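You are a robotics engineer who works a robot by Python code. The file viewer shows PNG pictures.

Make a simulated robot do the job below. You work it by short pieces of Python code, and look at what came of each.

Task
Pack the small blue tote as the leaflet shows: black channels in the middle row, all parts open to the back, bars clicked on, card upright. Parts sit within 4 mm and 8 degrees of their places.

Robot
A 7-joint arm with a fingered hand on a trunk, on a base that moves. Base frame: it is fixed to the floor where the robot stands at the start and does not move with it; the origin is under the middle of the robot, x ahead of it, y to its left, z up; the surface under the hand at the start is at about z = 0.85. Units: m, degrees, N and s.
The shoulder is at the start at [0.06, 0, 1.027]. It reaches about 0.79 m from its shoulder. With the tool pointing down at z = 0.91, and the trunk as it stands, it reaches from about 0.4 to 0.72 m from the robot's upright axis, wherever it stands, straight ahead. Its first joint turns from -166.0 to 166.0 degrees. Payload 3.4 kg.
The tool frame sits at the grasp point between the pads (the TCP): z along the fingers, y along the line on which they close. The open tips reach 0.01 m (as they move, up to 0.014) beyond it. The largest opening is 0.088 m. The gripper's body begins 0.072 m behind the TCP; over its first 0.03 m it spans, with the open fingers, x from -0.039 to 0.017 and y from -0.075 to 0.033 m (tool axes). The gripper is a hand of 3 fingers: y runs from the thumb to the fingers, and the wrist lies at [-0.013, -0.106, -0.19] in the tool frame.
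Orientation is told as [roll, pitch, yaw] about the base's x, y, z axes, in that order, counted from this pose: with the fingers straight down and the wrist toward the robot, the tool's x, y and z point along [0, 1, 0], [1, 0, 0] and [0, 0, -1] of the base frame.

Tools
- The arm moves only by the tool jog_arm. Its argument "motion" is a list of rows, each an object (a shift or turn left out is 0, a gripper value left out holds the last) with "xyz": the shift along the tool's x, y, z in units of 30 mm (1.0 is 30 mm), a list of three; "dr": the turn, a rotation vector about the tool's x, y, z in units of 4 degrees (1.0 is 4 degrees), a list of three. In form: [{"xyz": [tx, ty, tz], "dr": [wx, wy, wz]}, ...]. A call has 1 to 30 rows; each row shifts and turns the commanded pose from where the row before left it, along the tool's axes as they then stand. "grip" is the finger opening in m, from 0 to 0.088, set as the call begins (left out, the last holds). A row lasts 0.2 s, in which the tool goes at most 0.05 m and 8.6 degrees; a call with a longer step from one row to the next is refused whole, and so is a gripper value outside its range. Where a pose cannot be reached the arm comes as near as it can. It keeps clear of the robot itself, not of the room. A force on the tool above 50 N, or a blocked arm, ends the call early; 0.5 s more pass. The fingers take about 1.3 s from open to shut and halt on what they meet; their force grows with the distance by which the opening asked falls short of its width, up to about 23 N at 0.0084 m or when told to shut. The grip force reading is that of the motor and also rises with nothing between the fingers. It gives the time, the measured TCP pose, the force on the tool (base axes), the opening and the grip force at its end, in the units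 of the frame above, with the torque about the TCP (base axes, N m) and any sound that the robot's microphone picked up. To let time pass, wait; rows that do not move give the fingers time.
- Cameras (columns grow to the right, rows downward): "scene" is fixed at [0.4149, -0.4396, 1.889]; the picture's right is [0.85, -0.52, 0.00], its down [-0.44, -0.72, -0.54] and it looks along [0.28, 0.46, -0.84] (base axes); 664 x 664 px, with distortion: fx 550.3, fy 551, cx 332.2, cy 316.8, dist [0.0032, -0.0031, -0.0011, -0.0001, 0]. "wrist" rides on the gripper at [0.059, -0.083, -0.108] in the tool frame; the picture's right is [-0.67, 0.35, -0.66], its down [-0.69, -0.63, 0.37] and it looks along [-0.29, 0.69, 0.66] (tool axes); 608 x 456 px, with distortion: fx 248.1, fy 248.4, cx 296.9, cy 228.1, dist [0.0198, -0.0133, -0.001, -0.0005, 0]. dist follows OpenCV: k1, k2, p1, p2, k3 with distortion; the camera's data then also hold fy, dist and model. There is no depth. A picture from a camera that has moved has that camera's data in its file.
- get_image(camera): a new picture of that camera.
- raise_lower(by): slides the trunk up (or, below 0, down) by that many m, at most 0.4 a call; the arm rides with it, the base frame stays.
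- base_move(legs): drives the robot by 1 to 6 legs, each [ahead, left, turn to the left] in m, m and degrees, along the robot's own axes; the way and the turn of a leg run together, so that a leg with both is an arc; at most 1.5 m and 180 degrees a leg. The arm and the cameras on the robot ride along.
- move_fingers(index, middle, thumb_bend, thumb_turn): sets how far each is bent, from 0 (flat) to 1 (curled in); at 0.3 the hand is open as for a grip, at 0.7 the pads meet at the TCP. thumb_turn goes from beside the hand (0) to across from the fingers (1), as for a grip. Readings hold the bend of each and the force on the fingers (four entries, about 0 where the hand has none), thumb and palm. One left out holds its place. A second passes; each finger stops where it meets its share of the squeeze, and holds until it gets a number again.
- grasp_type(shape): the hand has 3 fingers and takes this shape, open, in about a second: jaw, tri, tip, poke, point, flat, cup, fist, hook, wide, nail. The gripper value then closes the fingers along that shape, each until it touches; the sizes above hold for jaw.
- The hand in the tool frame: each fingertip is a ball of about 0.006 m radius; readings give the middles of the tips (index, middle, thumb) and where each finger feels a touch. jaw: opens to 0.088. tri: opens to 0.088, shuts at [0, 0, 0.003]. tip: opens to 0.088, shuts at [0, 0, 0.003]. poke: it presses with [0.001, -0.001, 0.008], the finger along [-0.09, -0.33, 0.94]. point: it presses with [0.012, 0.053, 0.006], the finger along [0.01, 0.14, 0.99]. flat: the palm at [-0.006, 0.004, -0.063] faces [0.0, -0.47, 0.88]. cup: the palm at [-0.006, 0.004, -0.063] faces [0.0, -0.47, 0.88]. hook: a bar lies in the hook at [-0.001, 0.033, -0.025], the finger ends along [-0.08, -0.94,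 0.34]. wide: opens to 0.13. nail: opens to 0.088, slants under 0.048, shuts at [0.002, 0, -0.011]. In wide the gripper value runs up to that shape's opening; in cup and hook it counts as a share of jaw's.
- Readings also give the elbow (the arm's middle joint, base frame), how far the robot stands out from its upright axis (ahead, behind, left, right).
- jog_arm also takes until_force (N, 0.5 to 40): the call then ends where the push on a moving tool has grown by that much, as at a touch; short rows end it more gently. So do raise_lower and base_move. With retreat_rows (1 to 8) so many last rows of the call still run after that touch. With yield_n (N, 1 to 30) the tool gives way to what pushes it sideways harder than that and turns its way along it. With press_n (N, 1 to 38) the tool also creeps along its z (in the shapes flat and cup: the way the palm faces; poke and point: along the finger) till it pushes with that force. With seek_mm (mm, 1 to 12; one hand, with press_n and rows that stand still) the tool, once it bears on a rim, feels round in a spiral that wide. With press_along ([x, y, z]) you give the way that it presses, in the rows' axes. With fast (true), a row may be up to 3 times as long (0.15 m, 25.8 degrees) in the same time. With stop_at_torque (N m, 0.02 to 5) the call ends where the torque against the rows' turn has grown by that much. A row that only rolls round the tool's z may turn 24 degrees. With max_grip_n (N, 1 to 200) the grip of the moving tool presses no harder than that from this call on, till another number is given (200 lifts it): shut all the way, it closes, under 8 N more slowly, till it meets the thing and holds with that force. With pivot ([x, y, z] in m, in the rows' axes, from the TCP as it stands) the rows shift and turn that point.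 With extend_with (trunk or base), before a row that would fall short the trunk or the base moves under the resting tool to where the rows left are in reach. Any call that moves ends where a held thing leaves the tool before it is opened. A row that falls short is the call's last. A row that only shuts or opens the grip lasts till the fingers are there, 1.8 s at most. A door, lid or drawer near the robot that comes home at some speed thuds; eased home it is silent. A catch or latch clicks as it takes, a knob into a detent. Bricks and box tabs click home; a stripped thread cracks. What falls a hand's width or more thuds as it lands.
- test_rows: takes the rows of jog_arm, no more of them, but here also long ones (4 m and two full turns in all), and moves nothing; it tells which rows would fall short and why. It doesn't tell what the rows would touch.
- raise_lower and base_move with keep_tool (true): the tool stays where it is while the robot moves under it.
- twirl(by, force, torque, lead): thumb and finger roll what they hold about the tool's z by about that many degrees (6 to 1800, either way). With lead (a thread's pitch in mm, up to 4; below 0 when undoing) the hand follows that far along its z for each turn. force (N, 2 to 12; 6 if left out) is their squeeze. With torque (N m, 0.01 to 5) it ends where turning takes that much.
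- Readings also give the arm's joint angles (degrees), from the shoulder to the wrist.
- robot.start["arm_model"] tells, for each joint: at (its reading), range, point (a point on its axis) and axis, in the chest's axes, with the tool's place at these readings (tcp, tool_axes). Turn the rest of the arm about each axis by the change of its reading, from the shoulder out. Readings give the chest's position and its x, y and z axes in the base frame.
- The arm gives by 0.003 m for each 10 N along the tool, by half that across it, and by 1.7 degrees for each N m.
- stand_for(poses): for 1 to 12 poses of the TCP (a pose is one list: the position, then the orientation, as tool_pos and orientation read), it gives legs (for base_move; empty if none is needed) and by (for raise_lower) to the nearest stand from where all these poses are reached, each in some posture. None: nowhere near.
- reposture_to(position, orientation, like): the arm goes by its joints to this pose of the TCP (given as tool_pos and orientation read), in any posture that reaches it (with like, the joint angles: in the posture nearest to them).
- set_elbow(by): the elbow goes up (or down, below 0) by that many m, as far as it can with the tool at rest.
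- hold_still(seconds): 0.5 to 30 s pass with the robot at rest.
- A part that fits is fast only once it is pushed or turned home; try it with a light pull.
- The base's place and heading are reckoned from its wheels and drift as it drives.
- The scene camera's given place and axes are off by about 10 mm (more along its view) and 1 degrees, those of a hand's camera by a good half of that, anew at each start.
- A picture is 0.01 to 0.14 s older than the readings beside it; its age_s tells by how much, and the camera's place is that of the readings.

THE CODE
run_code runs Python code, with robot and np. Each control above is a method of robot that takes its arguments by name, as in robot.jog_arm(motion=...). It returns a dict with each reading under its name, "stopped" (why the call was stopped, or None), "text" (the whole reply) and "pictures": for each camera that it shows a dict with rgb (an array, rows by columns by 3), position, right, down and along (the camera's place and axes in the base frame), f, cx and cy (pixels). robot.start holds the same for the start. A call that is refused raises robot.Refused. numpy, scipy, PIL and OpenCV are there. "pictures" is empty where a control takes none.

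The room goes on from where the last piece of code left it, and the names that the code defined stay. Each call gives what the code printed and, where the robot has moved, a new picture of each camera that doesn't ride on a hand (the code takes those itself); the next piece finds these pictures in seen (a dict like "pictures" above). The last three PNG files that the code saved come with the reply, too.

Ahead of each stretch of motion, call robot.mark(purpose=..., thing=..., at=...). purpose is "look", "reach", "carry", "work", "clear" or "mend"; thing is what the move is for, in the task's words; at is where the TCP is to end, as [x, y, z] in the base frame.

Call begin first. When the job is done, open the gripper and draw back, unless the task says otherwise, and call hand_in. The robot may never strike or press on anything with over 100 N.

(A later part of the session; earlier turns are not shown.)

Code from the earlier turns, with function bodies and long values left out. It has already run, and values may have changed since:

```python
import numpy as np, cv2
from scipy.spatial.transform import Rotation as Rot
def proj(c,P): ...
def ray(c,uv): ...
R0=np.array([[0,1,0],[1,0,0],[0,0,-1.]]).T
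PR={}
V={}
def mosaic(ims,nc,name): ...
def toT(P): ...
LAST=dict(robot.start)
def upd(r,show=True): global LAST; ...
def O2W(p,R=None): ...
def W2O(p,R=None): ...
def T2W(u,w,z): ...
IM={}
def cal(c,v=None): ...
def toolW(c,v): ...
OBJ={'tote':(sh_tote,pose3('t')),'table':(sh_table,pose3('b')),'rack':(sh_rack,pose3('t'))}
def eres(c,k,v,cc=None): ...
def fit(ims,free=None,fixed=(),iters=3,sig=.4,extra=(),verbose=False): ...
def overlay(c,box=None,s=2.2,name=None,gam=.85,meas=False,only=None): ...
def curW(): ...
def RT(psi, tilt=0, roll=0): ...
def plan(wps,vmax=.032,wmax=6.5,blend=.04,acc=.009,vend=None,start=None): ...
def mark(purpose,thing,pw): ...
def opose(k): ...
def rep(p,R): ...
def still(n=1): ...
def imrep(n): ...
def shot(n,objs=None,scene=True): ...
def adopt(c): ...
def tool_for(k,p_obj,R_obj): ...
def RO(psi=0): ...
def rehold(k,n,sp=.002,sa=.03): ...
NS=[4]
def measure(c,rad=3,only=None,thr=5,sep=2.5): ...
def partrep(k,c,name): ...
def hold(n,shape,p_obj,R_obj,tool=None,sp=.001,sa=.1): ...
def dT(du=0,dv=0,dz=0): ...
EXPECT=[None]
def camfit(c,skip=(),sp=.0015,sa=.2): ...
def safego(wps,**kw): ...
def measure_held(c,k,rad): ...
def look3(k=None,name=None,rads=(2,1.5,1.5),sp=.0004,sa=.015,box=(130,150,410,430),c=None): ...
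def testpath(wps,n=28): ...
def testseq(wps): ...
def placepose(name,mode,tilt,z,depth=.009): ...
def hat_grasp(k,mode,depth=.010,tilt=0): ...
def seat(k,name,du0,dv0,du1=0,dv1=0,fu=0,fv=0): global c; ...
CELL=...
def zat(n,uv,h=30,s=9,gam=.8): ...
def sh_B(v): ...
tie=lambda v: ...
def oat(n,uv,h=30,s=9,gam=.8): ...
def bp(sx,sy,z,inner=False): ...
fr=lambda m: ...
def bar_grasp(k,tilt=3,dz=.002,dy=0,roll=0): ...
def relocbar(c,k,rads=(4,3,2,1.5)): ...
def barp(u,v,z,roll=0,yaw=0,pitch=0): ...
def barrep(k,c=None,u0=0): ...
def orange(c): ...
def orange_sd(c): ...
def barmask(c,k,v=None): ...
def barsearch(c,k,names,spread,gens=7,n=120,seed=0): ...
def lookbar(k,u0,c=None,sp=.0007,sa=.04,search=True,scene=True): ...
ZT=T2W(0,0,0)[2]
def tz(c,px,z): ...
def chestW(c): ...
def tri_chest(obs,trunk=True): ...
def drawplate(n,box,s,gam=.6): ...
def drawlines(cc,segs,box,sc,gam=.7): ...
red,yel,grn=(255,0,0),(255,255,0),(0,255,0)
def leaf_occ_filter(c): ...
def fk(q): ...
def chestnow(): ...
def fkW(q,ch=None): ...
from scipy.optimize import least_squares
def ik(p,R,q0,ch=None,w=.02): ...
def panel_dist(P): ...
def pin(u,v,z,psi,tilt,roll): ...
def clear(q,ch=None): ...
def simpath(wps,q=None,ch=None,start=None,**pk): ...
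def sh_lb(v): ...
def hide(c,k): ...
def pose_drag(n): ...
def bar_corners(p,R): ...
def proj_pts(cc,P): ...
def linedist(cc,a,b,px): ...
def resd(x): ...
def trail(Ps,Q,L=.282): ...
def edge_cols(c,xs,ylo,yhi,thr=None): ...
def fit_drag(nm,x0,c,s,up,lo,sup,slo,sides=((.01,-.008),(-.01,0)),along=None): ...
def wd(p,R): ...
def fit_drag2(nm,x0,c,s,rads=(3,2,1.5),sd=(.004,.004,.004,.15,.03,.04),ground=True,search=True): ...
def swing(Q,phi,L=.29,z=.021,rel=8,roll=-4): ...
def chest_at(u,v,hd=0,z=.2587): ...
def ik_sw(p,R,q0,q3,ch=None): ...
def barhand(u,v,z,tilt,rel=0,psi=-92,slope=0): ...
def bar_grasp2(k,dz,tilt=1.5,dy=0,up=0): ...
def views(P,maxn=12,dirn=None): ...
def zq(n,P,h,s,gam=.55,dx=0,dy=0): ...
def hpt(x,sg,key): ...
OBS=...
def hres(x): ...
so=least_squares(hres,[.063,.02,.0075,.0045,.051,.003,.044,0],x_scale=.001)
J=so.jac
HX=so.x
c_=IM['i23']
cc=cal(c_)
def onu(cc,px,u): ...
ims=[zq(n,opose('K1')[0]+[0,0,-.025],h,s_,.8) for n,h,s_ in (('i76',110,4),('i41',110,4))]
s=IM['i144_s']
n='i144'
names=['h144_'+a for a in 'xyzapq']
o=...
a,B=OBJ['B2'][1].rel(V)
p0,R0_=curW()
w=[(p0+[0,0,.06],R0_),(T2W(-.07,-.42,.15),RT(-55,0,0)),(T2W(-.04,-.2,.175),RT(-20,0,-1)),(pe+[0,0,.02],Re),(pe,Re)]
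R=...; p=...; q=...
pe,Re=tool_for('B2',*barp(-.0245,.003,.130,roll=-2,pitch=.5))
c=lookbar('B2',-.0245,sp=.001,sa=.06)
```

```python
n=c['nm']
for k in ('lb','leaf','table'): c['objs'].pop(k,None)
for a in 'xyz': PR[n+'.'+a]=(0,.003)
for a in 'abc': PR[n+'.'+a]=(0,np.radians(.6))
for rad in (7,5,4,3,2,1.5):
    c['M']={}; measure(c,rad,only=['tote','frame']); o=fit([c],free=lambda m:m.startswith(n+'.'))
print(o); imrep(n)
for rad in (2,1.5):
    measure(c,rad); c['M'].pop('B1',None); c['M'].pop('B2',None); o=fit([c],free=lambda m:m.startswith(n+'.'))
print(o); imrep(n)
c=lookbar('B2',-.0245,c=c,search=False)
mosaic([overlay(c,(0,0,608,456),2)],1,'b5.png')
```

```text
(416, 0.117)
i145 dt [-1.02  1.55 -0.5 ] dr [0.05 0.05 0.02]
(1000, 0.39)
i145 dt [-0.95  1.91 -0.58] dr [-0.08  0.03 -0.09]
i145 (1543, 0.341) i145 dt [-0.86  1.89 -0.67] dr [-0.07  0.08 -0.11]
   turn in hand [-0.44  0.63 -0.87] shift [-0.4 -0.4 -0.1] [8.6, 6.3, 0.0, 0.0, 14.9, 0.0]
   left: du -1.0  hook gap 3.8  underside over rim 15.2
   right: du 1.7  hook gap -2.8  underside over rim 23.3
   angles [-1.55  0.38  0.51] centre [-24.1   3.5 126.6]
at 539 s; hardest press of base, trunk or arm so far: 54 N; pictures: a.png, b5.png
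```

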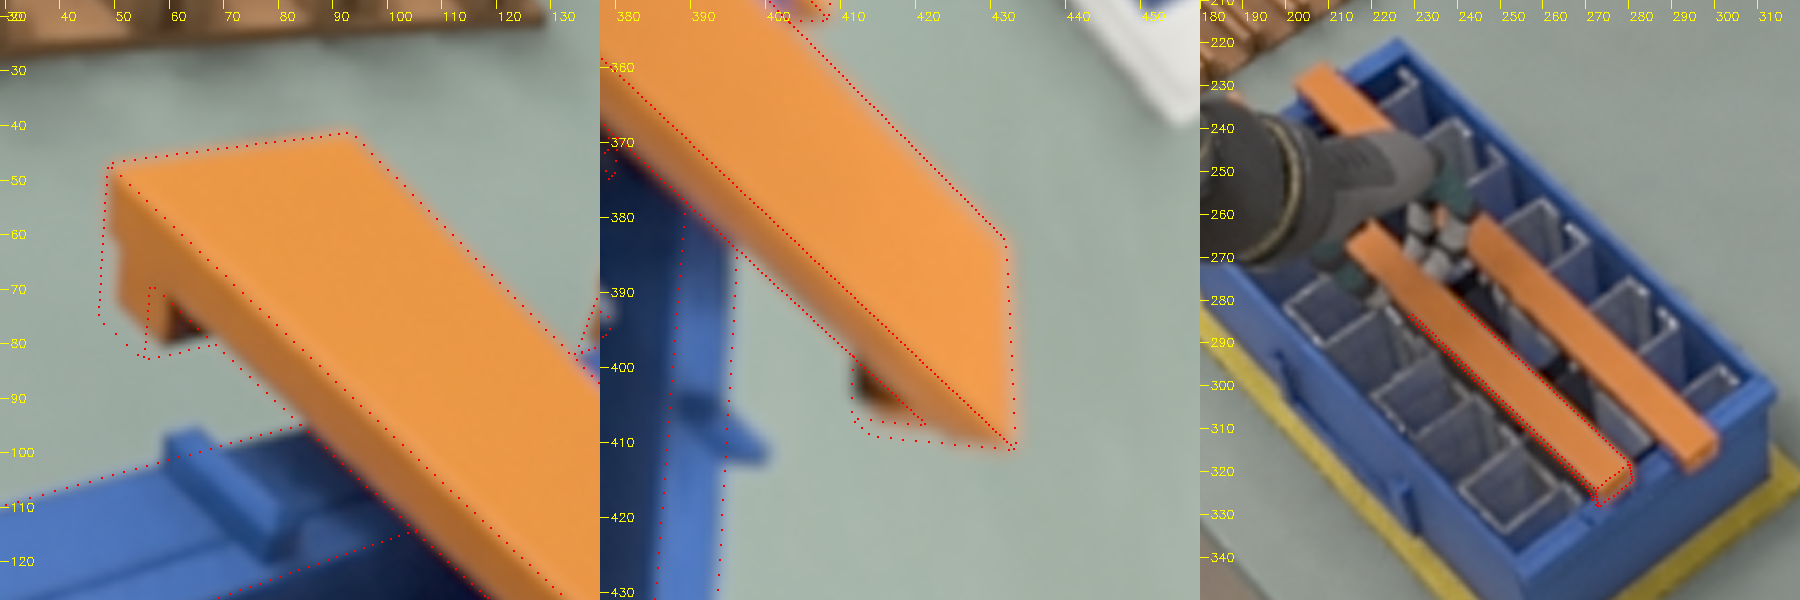

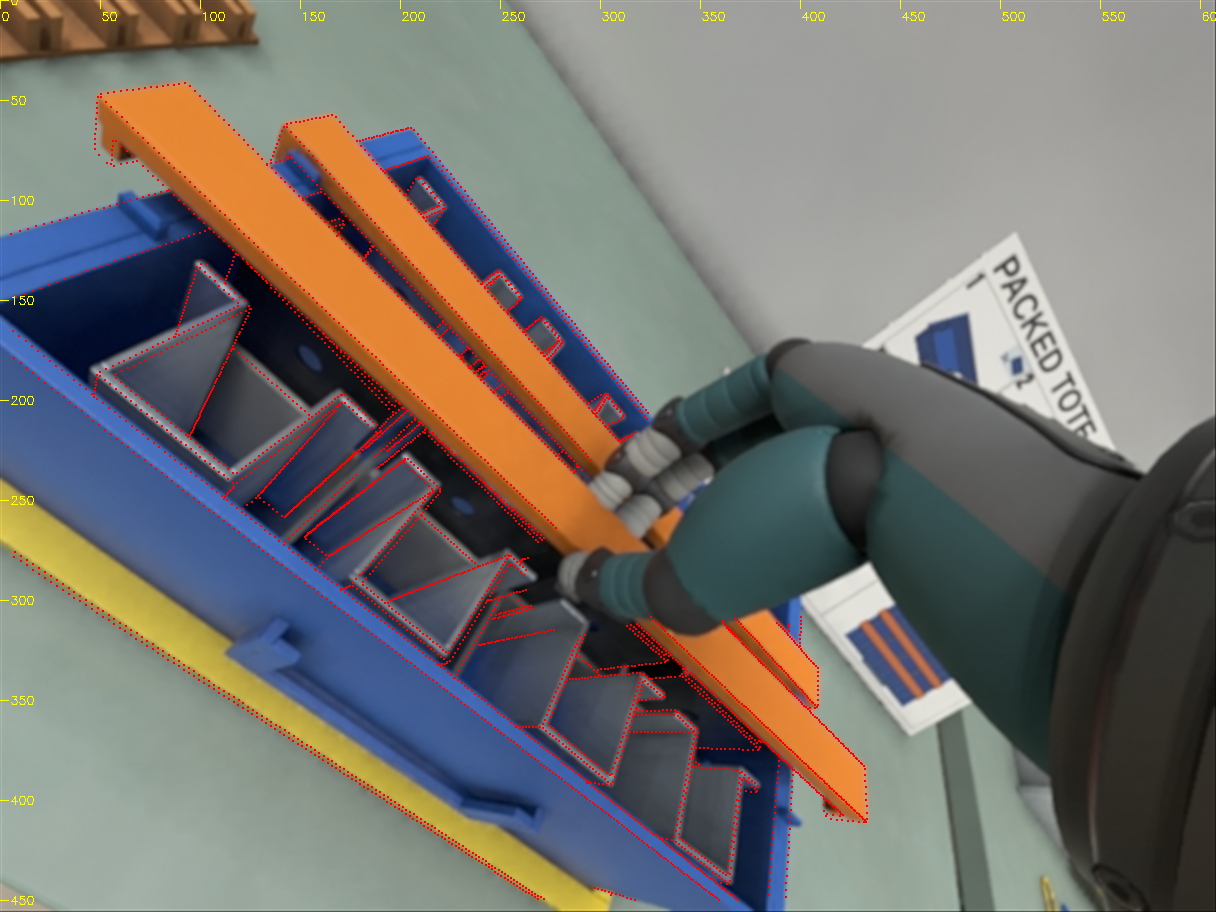

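```python
def lookbar2(k,u0,c=None,sp=.0007,sa=.04,name='a.png'):
    if c is None:
        n='i%d'%NS[0]; NS[0]+=1; rehold(k,'h'+n+'_',sp,sa); c=shot(n)
        for a in 'xyz': PR[n+'.'+a]=(0,.002)
        for a in 'abc': PR[n+'.'+a]=(0,np.radians(.4))
    n=c['nm']; s=IM[n+'_s']; names=['h'+n+'_'+a for a in 'xyzapq']; b1=c['objs']['B1']
    best=None; cam=[n+'.'+a for a in 'xyzabc']
    for init in [(0,0,0),(.002,0,0),(-.002,0,0),(0,.002,0),(0,-.002,0)]:
        for i,m in enumerate(cam): V[m]=init[i] if i<3 else 0
        for rad in (4,2.5,1.5):
            c['M']={}; measure(c,rad,only=['tote','frame']); fit([c],free=lambda m:m in cam,iters=2)
        sc=sum(np.sum(np.abs(eres(c,k_,V))<.4) for k_ in c['M'])
        if best is None or sc>best[0]: best=(sc,[V[m] for m in cam])
    for m,x in zip(cam,best[1]): V[m]=x
    barsearch(c,k,names,(sp,sp,sp,sa*.6,sa*.6,sa*.6))
    for rad in (2,1.5,1.5):
        c['M']={}; measure(c,rad,only=['tote','frame',k]); s['M']={}; measure(s,1.5,only=[k]); o=fit([c,s],free=lambda m:m in cam or m in names)
    adopt(c); EXPECT[0]=None; print(n,best[0],o,end=' '); imrep(n)
    print('   turn in hand',np.degrees([V['h'+n+'_'+a] for a in 'pqa']).round(2),'shift',np.round([V['h'+n+'_'+a]*1000 for a in 'xyz'],1),LAST['finger forces'],LAST['fingertips'])
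    c['ends']=barrep(k,c,u0); cc=cal(c); p,R=OBJ[k][1](V,c); ims=[]
    for sg in (1,-1):
        q=proj(cc,(p+R@[0,sg*.146,-.008])[None])[0].astype(int); h=55 if sg>0 else 40
        q=np.clip(q,[h-10,h-10],[618-h,466-h]); ims.append(overlay(c,(q[0]-h,q[1]-h,q[0]+h,q[1]+h),300/h,gam=.7,only=['tote',k]))
    ims.append(overlay(s,(180,210,320,350),600/140,gam=.7,only=[k])); mosaic(ims,3,name); return c
for k_ in ('lb',): OBJ.pop(k_,None)
for a in 'abc': PR['i145.'+a]=(0,np.radians(.4))
c=lookbar2('B2',-.0245,c=IM['i145'])
pb,Rb=barp(-.0245,.003,.121,roll=-1.9,yaw=0,pitch=.3); w1=tool_for('B2',pb,Rb)
pb,Rb=barp(-.0245,.0025,.1145,roll=-1.9,yaw=0,pitch=.3); w2=tool_for('B2',pb,Rb)
mark('carry','orange bar',w2[0])
r=safego([w1,w2],vmax=.003,wmax=1.,blend=.001,kw=dict(until_force=3))
c=lookbar2('B2',-.0245,name='c1.png')
```

```text
i145 398 (778, 0.209) i145 dt [-1.02  1.39 -0.43] dr [0.11 0.07 0.03]
   turn in hand [-1.63  0.47 -0.62] shift [-0.1  0.1  0.1] [8.6, 6.3, 0.0, 0.0, 14.9, 0.0] [[0.0054, 0.0123, 0.0028], [-0.009, 0.0136, 0.0028], [-0.0007, -0.0149, 0.0022]]
   left: du -0.4  hook gap 3.8  underside over rim 15.4
   right: du 1.7  hook gap -2.7  underside over rim 23.2
   angles [-1.51 -0.87  0.43] centre [-23.9   3.4 126.6]
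   wrist distance 0.539..0.541
t 540.4 pos [0.5839, 0.2358, 0.9646] ori [-2.4, -0.4, 11.6] F [-0.6, 0.4, -0.8] T [0.0, -0.01, 0.04] w 0.0141 gf 15.8 q [-31.6, 56.7, 14.2, 53.5, 131.7, -49.4, -118.3]  
   {'touch': [[0.0046, 0.0089, 0.0035], [-0.009, 0.0088, 0.0032], [-0.0008, -0.0108, 0.0017]], "joints allow a turn about the tool's z of": [20.0, -40.0], 'hardest press of base, trunk or arm so far': '54 N', 'stops so far': 1}
   rows 5 err mm [ 2.7 -1.2  1.5] deg [-0.19 -0.21 -0.1 ] T-frame [-22.3   5.  115.8]
i146 414 (796, 0.218) i146 dt [-2.13  1.33 -1.02] dr [0.15 0.05 0.01]
   turn in hand [ 0.12  0.05 -0.07] shift [-0.2 -0.1 -0. ] [8.6, 6.3, 0.0, 0.0, 14.9, 0.0] [[0.0054, 0.0123, 0.0028], [-0.009, 0.0136, 0.0028], [-0.0007, -0.0149, 0.0022]]
   left: du 0.6  hook gap 2.4  underside over rim 3.2
   right: du 0.6  hook gap -1.4  underside over rim 13.1
   angles [-1.91  0.29 -0.02] centre [-23.9   2.1 115.5]
at 540 s; hardest press of base, trunk or arm so far: 54 N; pictures: scene, a.png, c1.png
```

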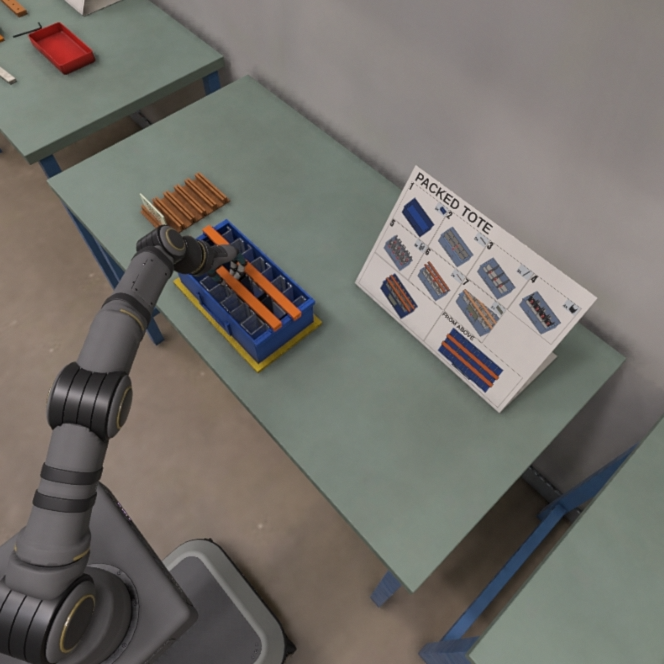

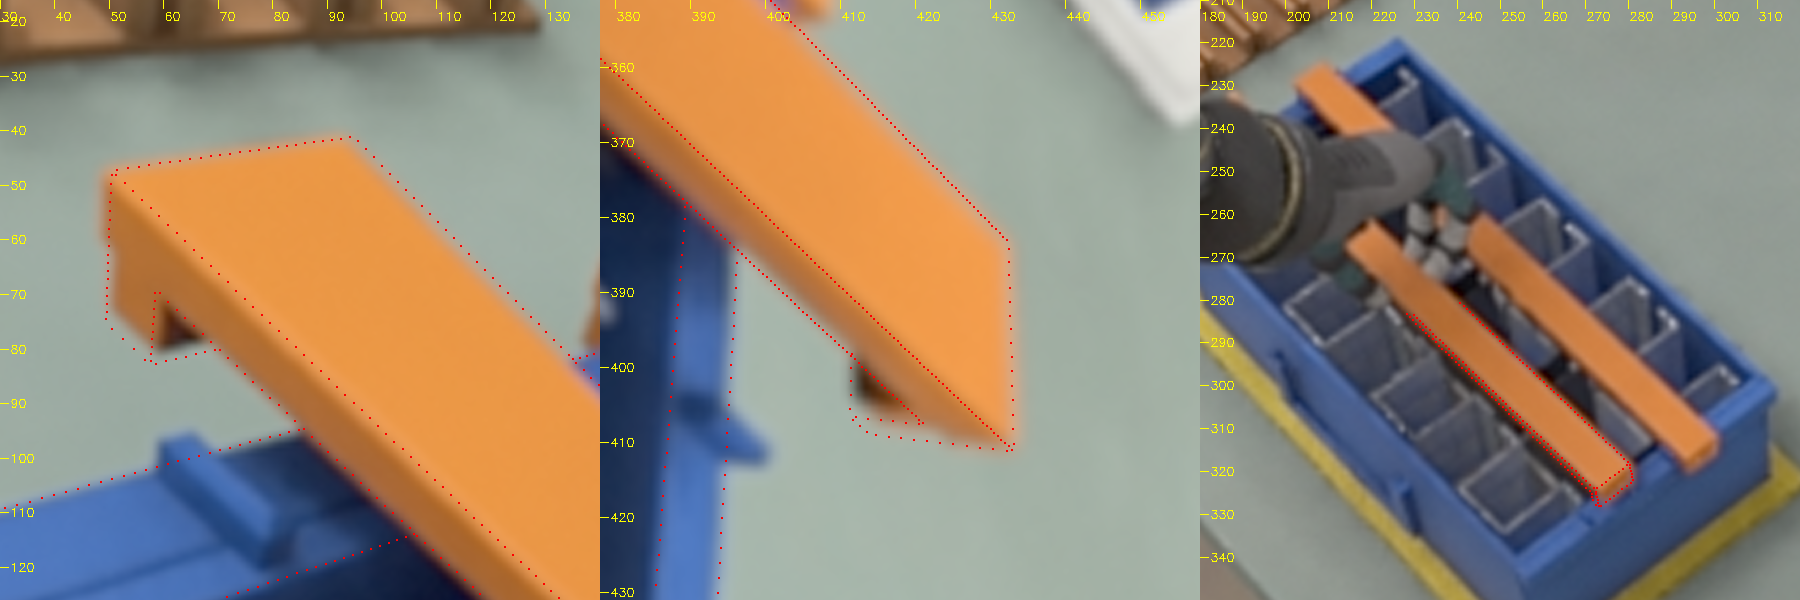

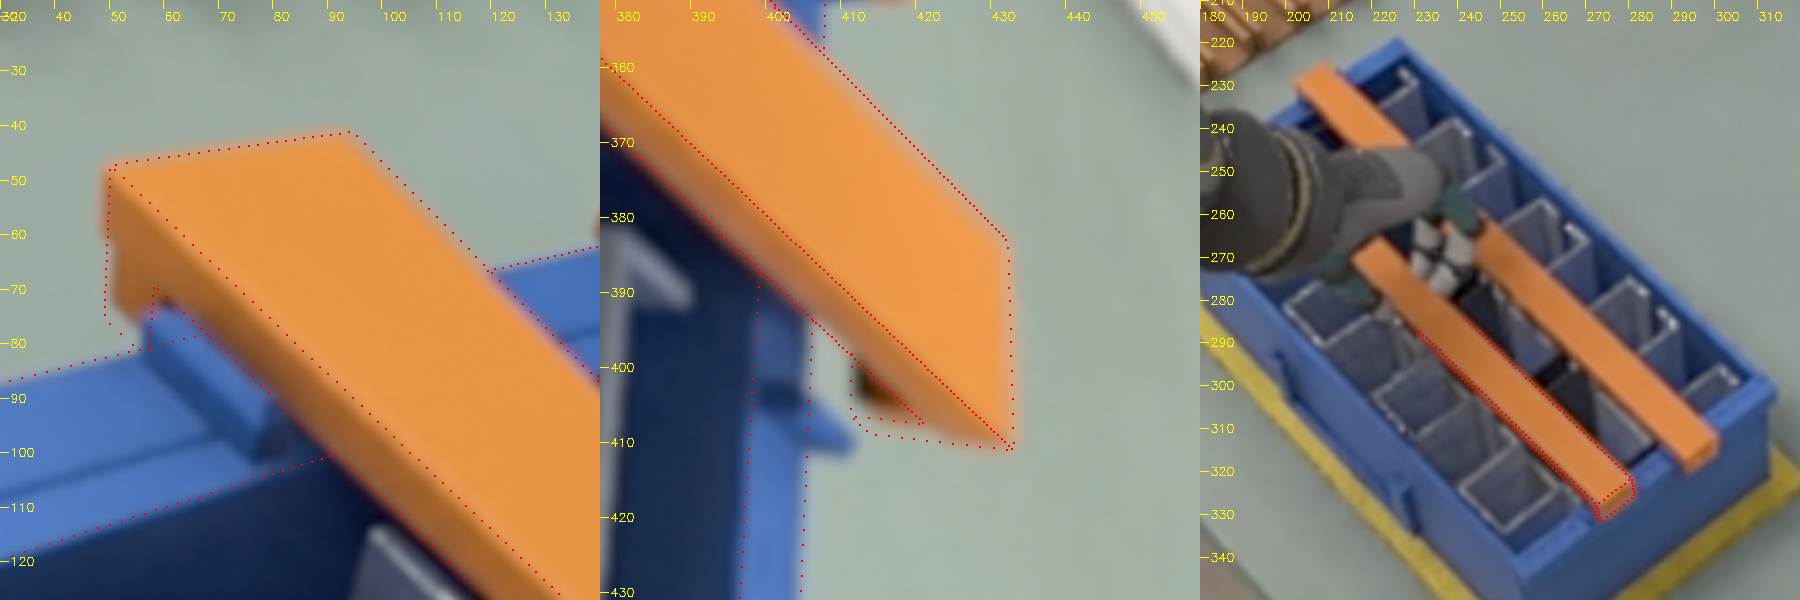

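```python
w1=tool_for('B2',*barp(-.0244,-.0001,.1150,roll=-1.85,yaw=0,pitch=.3))
w2=tool_for('B2',*barp(-.0244,-.0002,.1095,roll=-.3,yaw=0,pitch=.3))
mark('carry','orange bar',w2[0])
r=safego([w1,w2],vmax=.0013,wmax=.5,blend=.0004,kw=dict(until_force=4))
c=lookbar2('B2',-.0245,name='c2.png')
```

```text
wrist distance 0.535..0.540
t 542.0 pos [0.5839, 0.2342, 0.9581] ori [-1.0, -0.4, 11.7] F [1.4, 1.6, 0.6] T [0.03, -0.04, 0.02] w 0.0142 gf 15.8 q [-30.7, 55.5, 14.2, 56.7, 131.4, -46.7, -116.7]  
   {'touch': [[0.0051, 0.0091, 0.0035], [-0.009, 0.0086, 0.0031], [0.0009, -0.0116, 0.0019]], "joints allow a turn about the tool's z of": [20.0, -40.0], 'hardest press of base, trunk or arm so far': '54 N', 'stops so far': 1}
   rows 6 err mm [ 2.1 -0.3 -0.1] deg [-0.36 -0.11  0.09] T-frame [-22.6   3.4 109.3]
i147 419 (798, 0.183) i147 dt [-2.7   0.69  0.31] dr [-0.03  0.06  0.03]
   turn in hand [0.92 0.69 0.15] shift [ 0.2 -0.5 -0.3] [8.7, 6.2, 0.0, 0.0, 14.4, 0.1] [[0.0054, 0.0123, 0.0028], [-0.009, 0.0136, 0.0028], [0.0003, -0.0152, 0.0022]]
   left: du -0.6  hook gap 0.1  underside over rim 2.6
   right: du -0.9  hook gap 1.0  underside over rim 2.6
   angles [ 0.    1.2  -0.07] centre [-25.1  -0.4 110. ]
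at 542 s; hardest press of base, trunk or arm so far: 54 N; pictures: scene, c2.png
```

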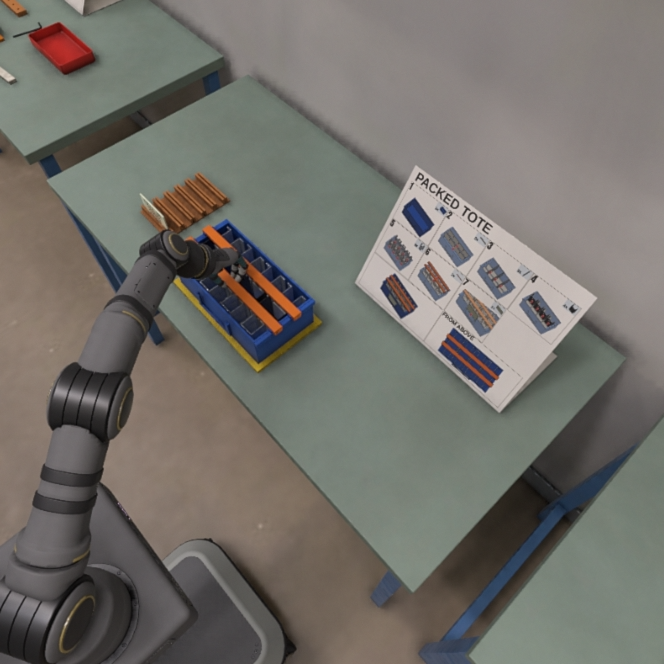

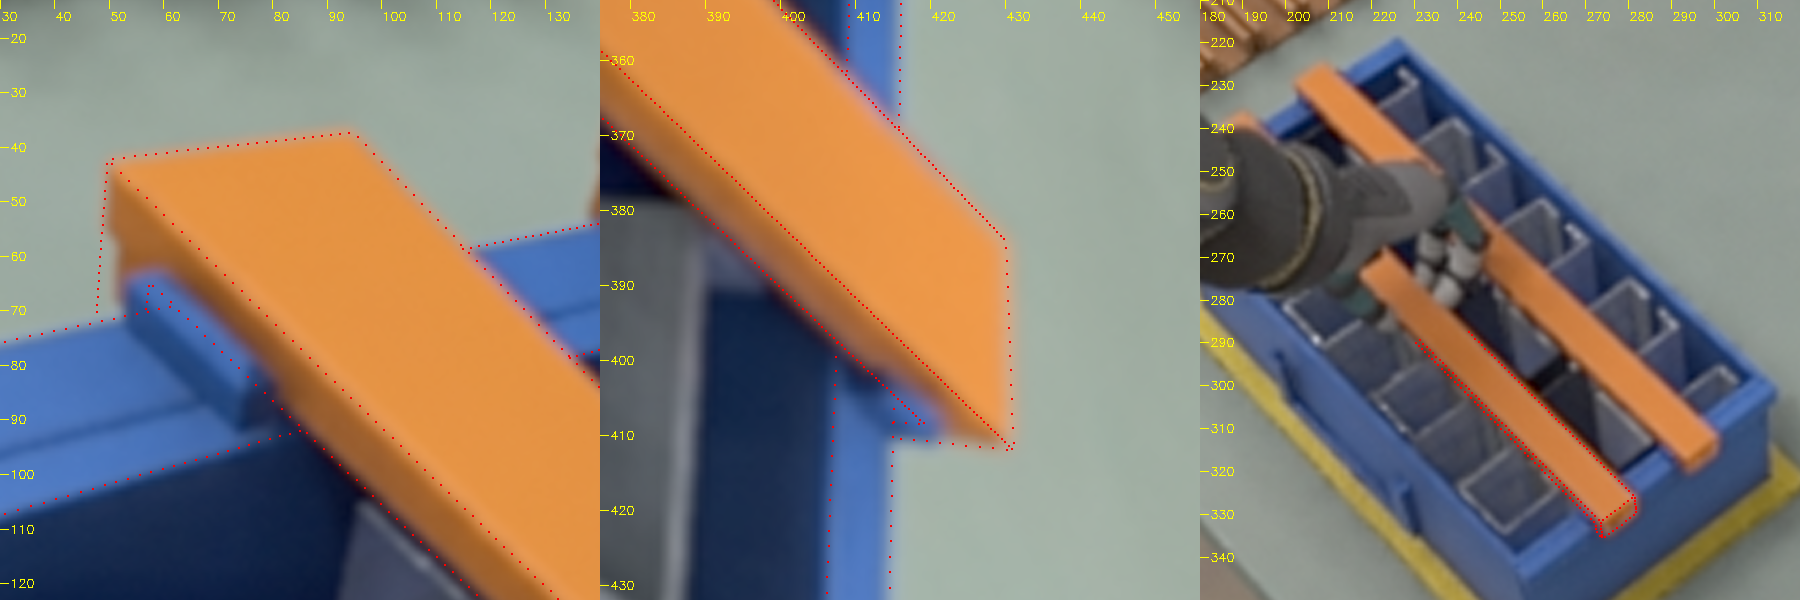

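```python
p0,R0_=curW()
w2=(p0+dT(.0002,.0003,-.008),R0_)
mark('work','orange bar',w2[0])
r=safego([w2],vmax=.0012,kw=dict(until_force=13))
print([l for l in r['text'].split('\n') if 'heard' in l])
c=lookbar2('B2',-.0245,name='c3.png')
```

```text
wrist distance 0.535..0.535
t 543.7 pos [0.5836, 0.2341, 0.9564] ori [-1.0, -0.6, 11.6] F [-0.4, -1.8, 10.0] T [-0.01, 0.01, 0.0] w 0.0148 gf 16.1 q [-30.9, 56.4, 14.2, 56.0, 131.0, -46.5, -116.4]  
   {'touch': [[0.005, 0.0095, 0.0028], [-0.008, 0.0092, 0.0024], [0.0007, -0.0108, 0.0025]], "joints allow a turn about the tool's z of": [20.0, -40.0], 'heard': 'snap', 'hardest press of base, trunk or arm so far': '54 N', 'stops so far': 1}
   rows 7 err mm [ 1.8 -0.3  6. ] deg [ 0.05 -0.21 -0.09] T-frame [-22.9   3.4 107.6]
['heard: snap']
i148 418 (792, 0.167) i148 dt [-1.18  1.29 -0.15] dr [0.08 0.05 0.01]
   turn in hand [ 0.3  -0.17  0.  ] shift [-0.2 -0.2 -1.4] [9.6, 7.0, 0.0, 0.1, 16.9, 0.0] [[0.0054, 0.0123, 0.0028], [-0.0082, 0.0128, 0.0027], [0.0003, -0.0152, 0.0022]]
   left: du -0.1  hook gap 0.8  underside over rim 1.2
   right: du -0.6  hook gap 0.3  underside over rim 1.6
   angles [-0.06  1.24 -0.11] centre [-24.7   0.2 108.7]
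at 544 s; hardest press of base, trunk or arm so far: 54 N; pictures: scene, c3.png
```

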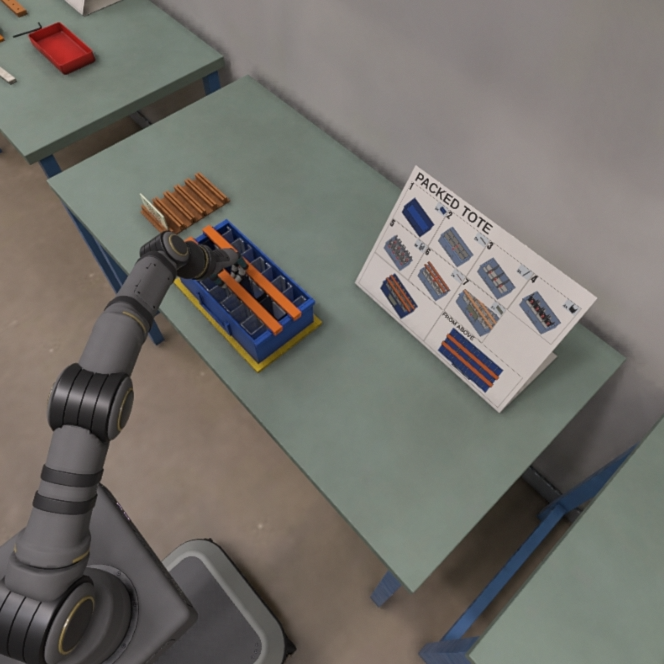

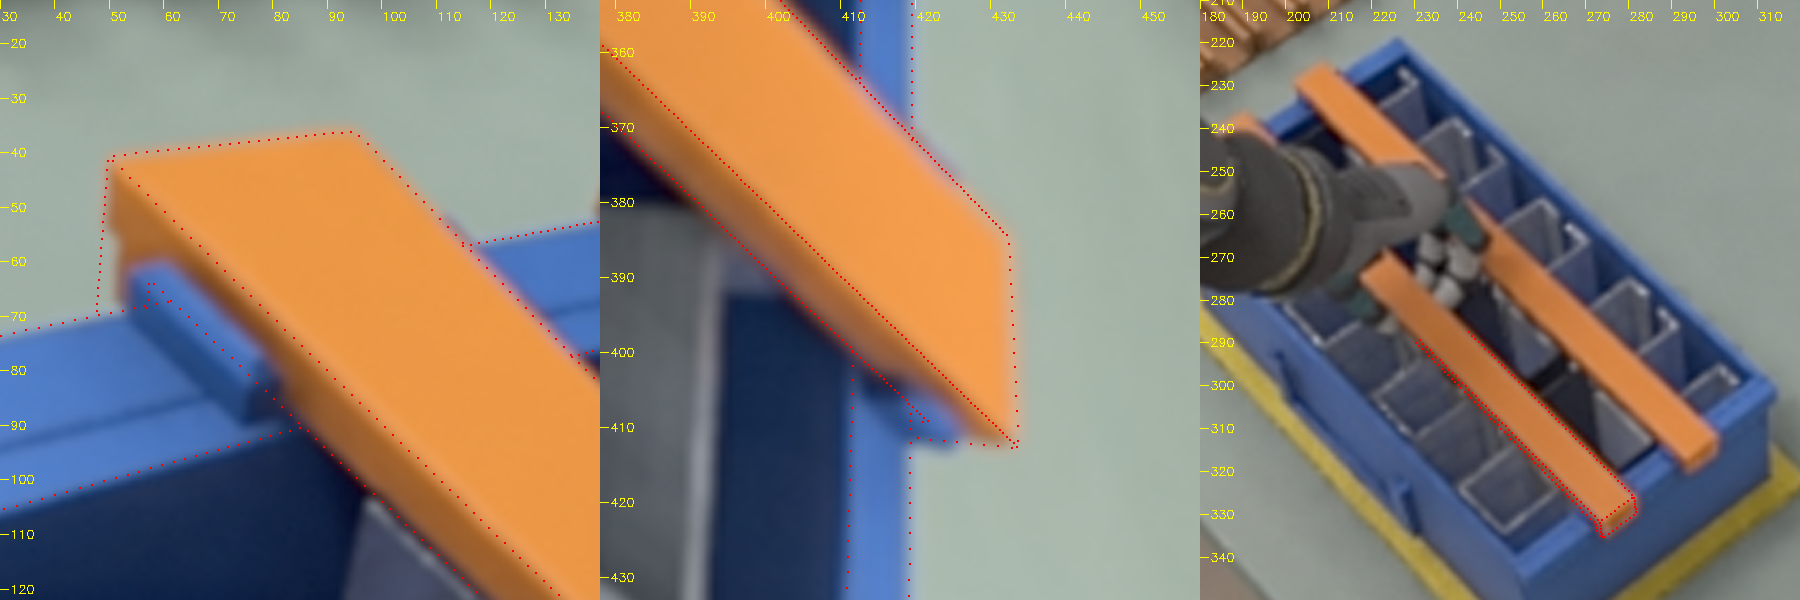

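```python
p0,R0_=curW()
rows=[{'xyz':list(R0_.T@np.array([0,0,.002])/.03),'dr':[0,0,0]}]*4+still(3)
mark('work','orange bar',p0+[0,0,.002])
r=upd(robot.jog_arm(motion=rows))
c=lookbar2('B2',-.0245,name='c4.png')
```

```text
t 545.1 pos [0.5837, 0.2351, 0.9573] ori [-0.7, -0.3, 11.6] F [2.4, 0.4, -2.9] T [0.02, 0.0, 0.02] w 0.0146 gf 16.3 q [-30.4, 55.7, 14.7, 56.7, 131.2, -46.6, -116.5]  
   {'mean force': [2.2, 0.29, -1.04], 'touch': [[0.0055, 0.0084, 0.0025], [-0.0094, 0.0088, 0.0035], [0.0006, -0.0117, 0.0028]], "joints allow a turn about the tool's z of": [20.0, -40.0], 'hardest press of base, trunk or arm so far': '54 N', 'stops so far': 1}
i149 425 (789, 0.164) i149 dt [-1.75  0.39  0.05] dr [-0.    0.    0.05]
   turn in hand [-0.1  -0.06 -0.12] shift [-0.3  0.   1.3] [9.2, 6.6, 0.0, 0.0, 14.1, 0.0] [[0.0054, 0.0123, 0.0028], [-0.0092, 0.0133, 0.0026], [0.0003, -0.0152, 0.0022]]
   left: du -0.6  hook gap 0.4  underside over rim 1.8
   right: du -0.6  hook gap 0.7  underside over rim 1.4
   angles [0.07 1.52 0.01] centre [-24.9  -0.2 108.9]
at 545 s; hardest press of base, trunk or arm so far: 54 N; pictures: scene, c4.png
```

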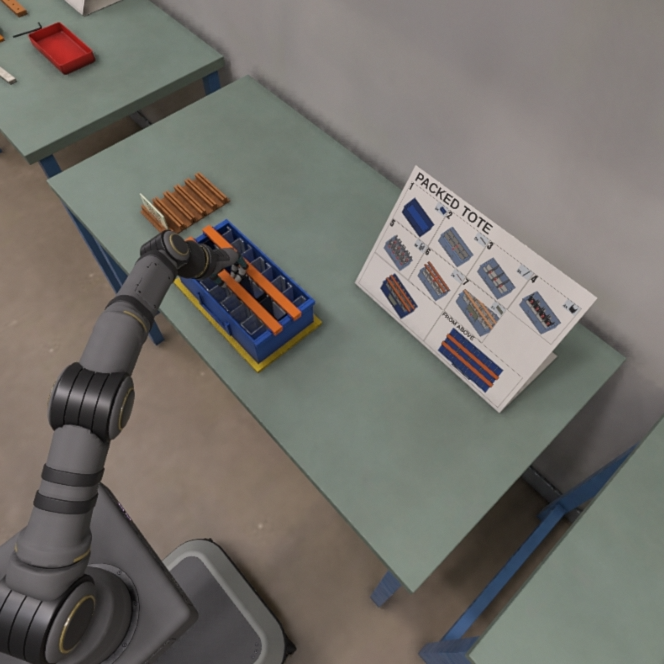

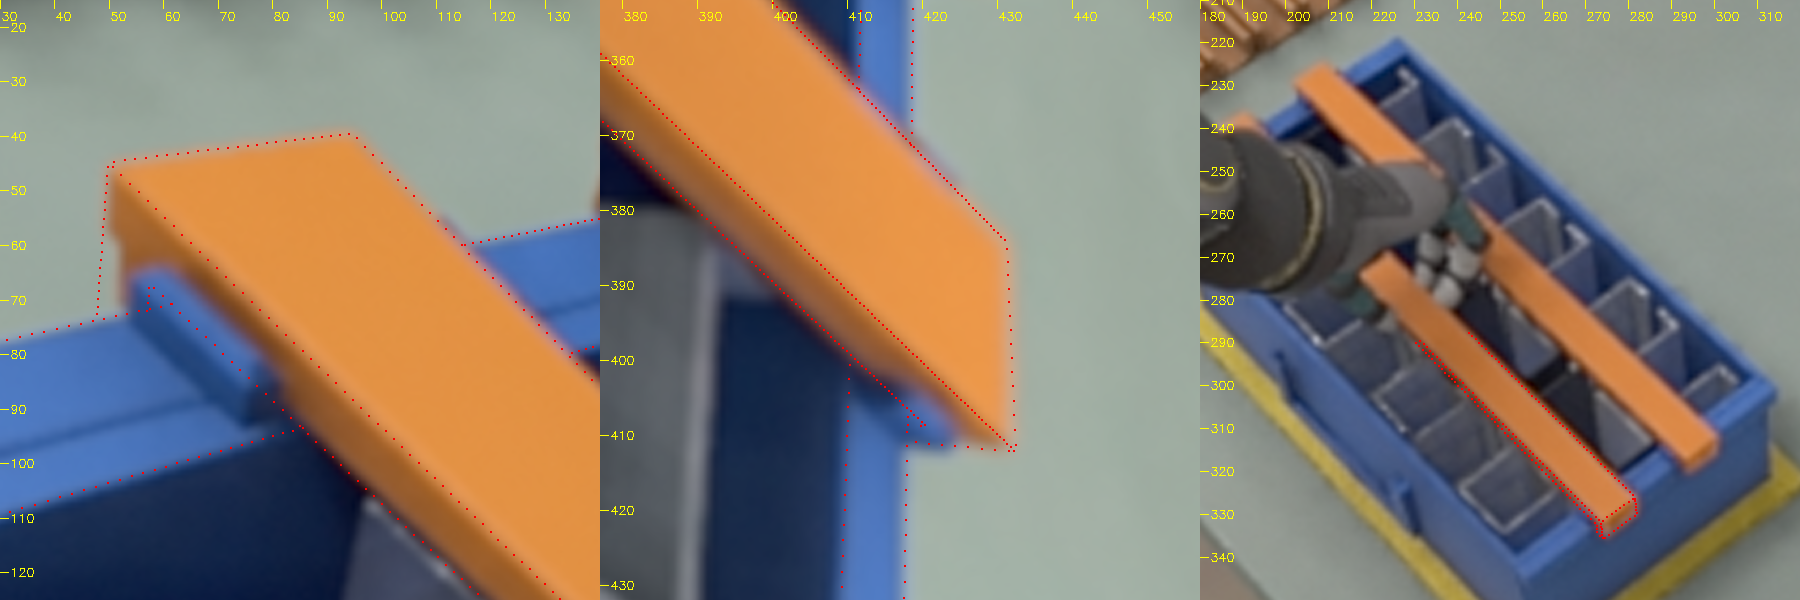

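```python
r=upd(robot.hold_still(seconds=.5)); f=np.array(r['force']); print(f,r.get('mean force'))
assert f[2]<-1.8
OBJ['B2']=(sh_B,lambda v,c:(T2W(-.0246,0,.1085),RO()))
p0,R0_=curW()
mark('clear','orange bar',p0+[0,0,.08])
rows=[{'xyz':list(R0_.T@np.array([0,0,-.0013])/.03),'dr':[0,0,0]}]+still(2)
r=upd(robot.jog_arm(motion=rows,grip=.028)); print(LAST['fingertips'],LAST['finger forces'])
p0,R0_=curW()
r=safego([(p0+[0,0,.04],R0_),(p0+dT(-.015,-.02,.085),R0_)],vmax=.025,blend=.02)
c=shot('i150'); NS[0]=151
s=IM['i136_s']; segs=[(T2W(a,b,-ZT),T2W(c_,d,-ZT),red) for a,b,c_,d in ((-.875,-.14,-.875,.34),(-.875,.34,-.385,.34),(-.385,.34,-.385,-.14))]
mosaic([overlay(c,(0,0,608,456),1.6,only=['tote','B1','B2']),drawlines(cal(IM['i150_s']),segs,(0,200,330,664),1.6)],2,'c5.png')
```

```text
t 545.6 pos [0.5837, 0.2354, 0.9574] ori [-0.7, -0.3, 11.6] F [1.3, -0.1, -2.3] T [-0.02, -0.04, 0.0] w 0.0146 gf 16.2 q [-30.4, 55.7, 14.7, 56.6, 131.2, -46.6, -116.5]  
   {'mean force': [1.73, 0.08, -2.35], 'touch': [[0.0043, 0.0093, 0.0027], [-0.009, 0.0093, 0.0028], [0.0003, -0.0102, 0.0016]], 'hardest press of base, trunk or arm so far': '54 N', 'stops so far': 1}
[ 1.3 -0.1 -2.3] [1.73, 0.08, -2.35]
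t 546.8 pos [0.5825, 0.2354, 0.9561] ori [-0.7, -0.3, 11.6] F [-0.2, 0.4, -0.3] T [0.01, 0.03, 0.02] w 0.0264 gf 0.0 q [-30.5, 55.8, 14.7, 56.7, 131.1, -46.5, -116.3]  
   {'mean force': [0.52, -0.56, 0.27], "joints allow a turn about the tool's z of": [20.0, -40.0], 'hardest press of base, trunk or arm so far': '54 N', 'stops so far': 1}
[[0.0045, 0.0199, 0.0033], [-0.0092, 0.02, 0.0029], [-0.0014, -0.0209, 0.0027]] [0.1, 0.0, 0.0, 0.0, 0.1, 0.0]
   wrist distance 0.525..0.538
t 548.7 pos [0.5729, 0.2114, 1.0407] ori [-0.6, -0.3, 11.6] F [0.4, -0.1, -0.2] T [0.0, 0.02, 0.0] w 0.0274 gf 0.1 q [-26.2, 43.9, 19.5, 62.0, 133.6, -52.6, -121.4]  
   {"joints allow a turn about the tool's z of": [30.0, -40.0], 'hardest press of base, trunk or arm so far': '54 N', 'stops so far': 1}
   rows 7 err mm [ 1.2 -1.5 -0.4] deg [0.1  0.02 0.  ] T-frame [-37.8 -16.8 191.9]
at 549 s; hardest press of base, trunk or arm so far: 54 N; pictures: scene, c5.png
```

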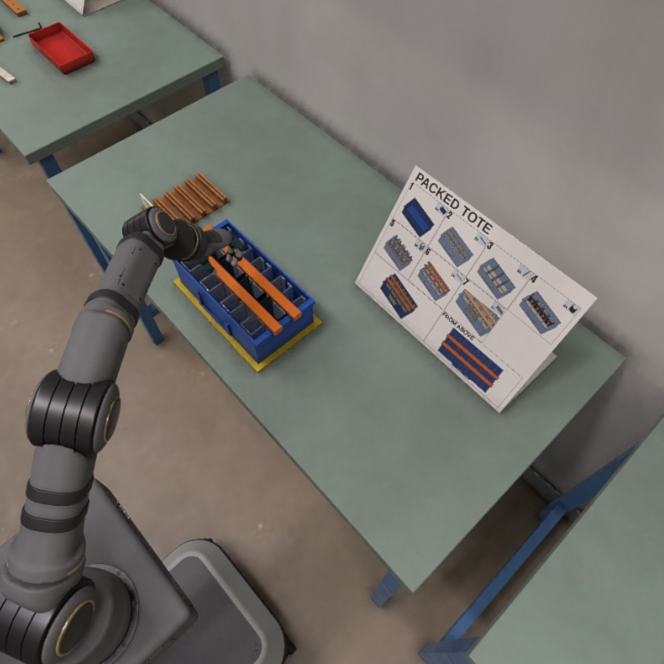

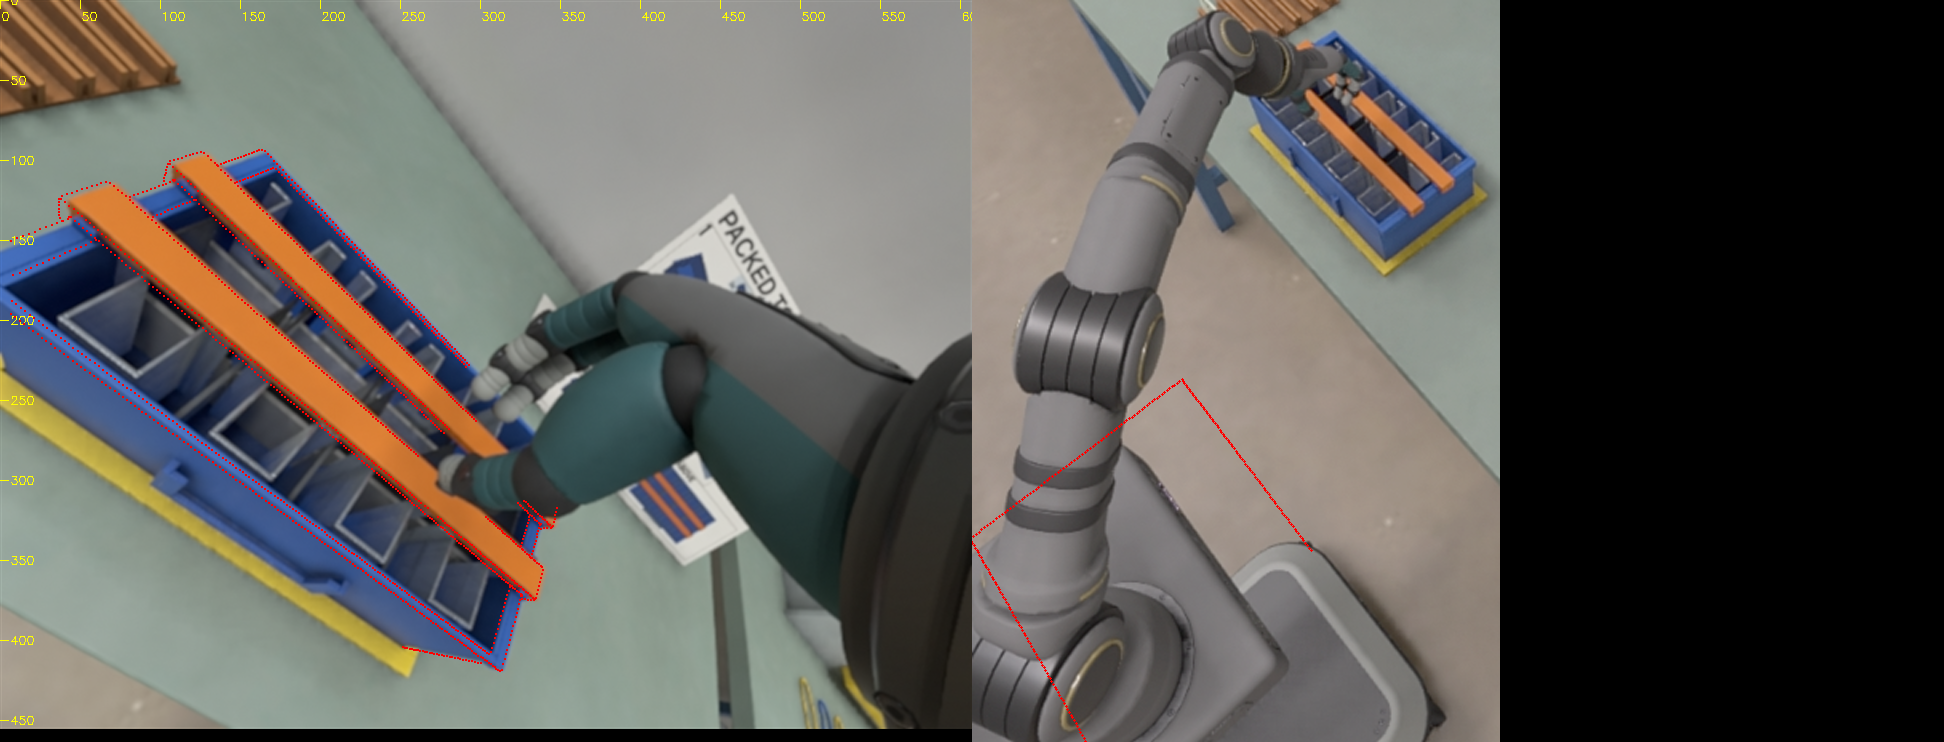

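```python
print(CELL)
def fitcam_tote(c,extra=()):
    n=c['nm']; cam=[n+'.'+a for a in 'xyzabc']; best=None
    for a in 'xyz': PR[n+'.'+a]=(0,.003)
    for a in 'abc': PR[n+'.'+a]=(0,np.radians(.4))
    for init in [(0,0,0),(.002,0,0),(-.002,0,0),(0,.002,0),(0,-.002,0),(-.002,.002,0)]:
        for i,m in enumerate(cam): V[m]=init[i] if i<3 else 0
        for rad in (4,2.5,1.5):
            c['M']={}; measure(c,rad,only=['tote','frame']+list(extra)); fit([c],free=lambda m:m in cam,iters=2)
        sc=sum(np.sum(np.abs(eres(c,k_,V))<.4) for k_ in c['M'])
        if best is None or sc>best[0]: best=(sc,[V[m] for m in cam])
    for m,x in zip(cam,best[1]): V[m]=x
    print(best[0],end=' '); imrep(n)
fitcam_tote(c); adopt(c); EXPECT[0]=None
for k in CELL: partrep(k,c,CELL[k])
mosaic([overlay(c,(0,80,400,440),4.4)],1,'c6.png')
```

```text
{'C4': 'M1', 'C2': 'M2', 'C3': 'M3', 'C1': 'M4', 'H3': 'F1', 'H6': 'F2', 'H8': 'F3', 'H5': 'F4', 'H1': 'B1', 'H2': 'B2', 'H7': 'B3', 'H4': 'B4'}
364 i150 dt [-1.67  1.53  0.35] dr [ 0.   -0.02  0.07]
   C4 in M1 offset mm [-1.7 -1.2  4.4] angles [-0.   0.1 -2.8]
   C2 in M2 offset mm [-0.6  1.6  5.5] angles [ 0.2 -0.1 -0.1]
   C3 in M3 offset mm [-0.2  2.1  5.2] angles [ 0.1 -0.   2.5]
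   C1 in M4 offset mm [1.8 2.4 4.8] angles [-0.1 -0.   0.9]
   H3 in F1 offset mm [ 0.1 -0.4  4.8] angles [ 0.3  0.1 -0.1]
   H6 in F2 offset mm [-1.4 -0.7  4.9] angles [ 0.  -0.  -0.4]
   H8 in F3 offset mm [ 0.4 -1.1  5. ] angles [-0.  -0.  -0.5]
   H5 in F4 offset mm [-1.2  1.3  4.5] angles [ 0.4  0.1 -0.1]
   H1 in B1 offset mm [-1.1  0.6  4.4] angles [-0.1 -0.  -0. ]
   H2 in B2 offset mm [-0.2  0.4  5.1] angles [ 0.   0.  -0.6]
   H7 in B3 offset mm [0.1 0.2 4.4] angles [-0.  -0.1  1.3]
   H4 in B4 offset mm [-0.4  1.1  4.5] angles [-0.  -0.2 -0.2]
at 549 s; hardest press of base, trunk or arm so far: 54 N; pictures: c6.png
```

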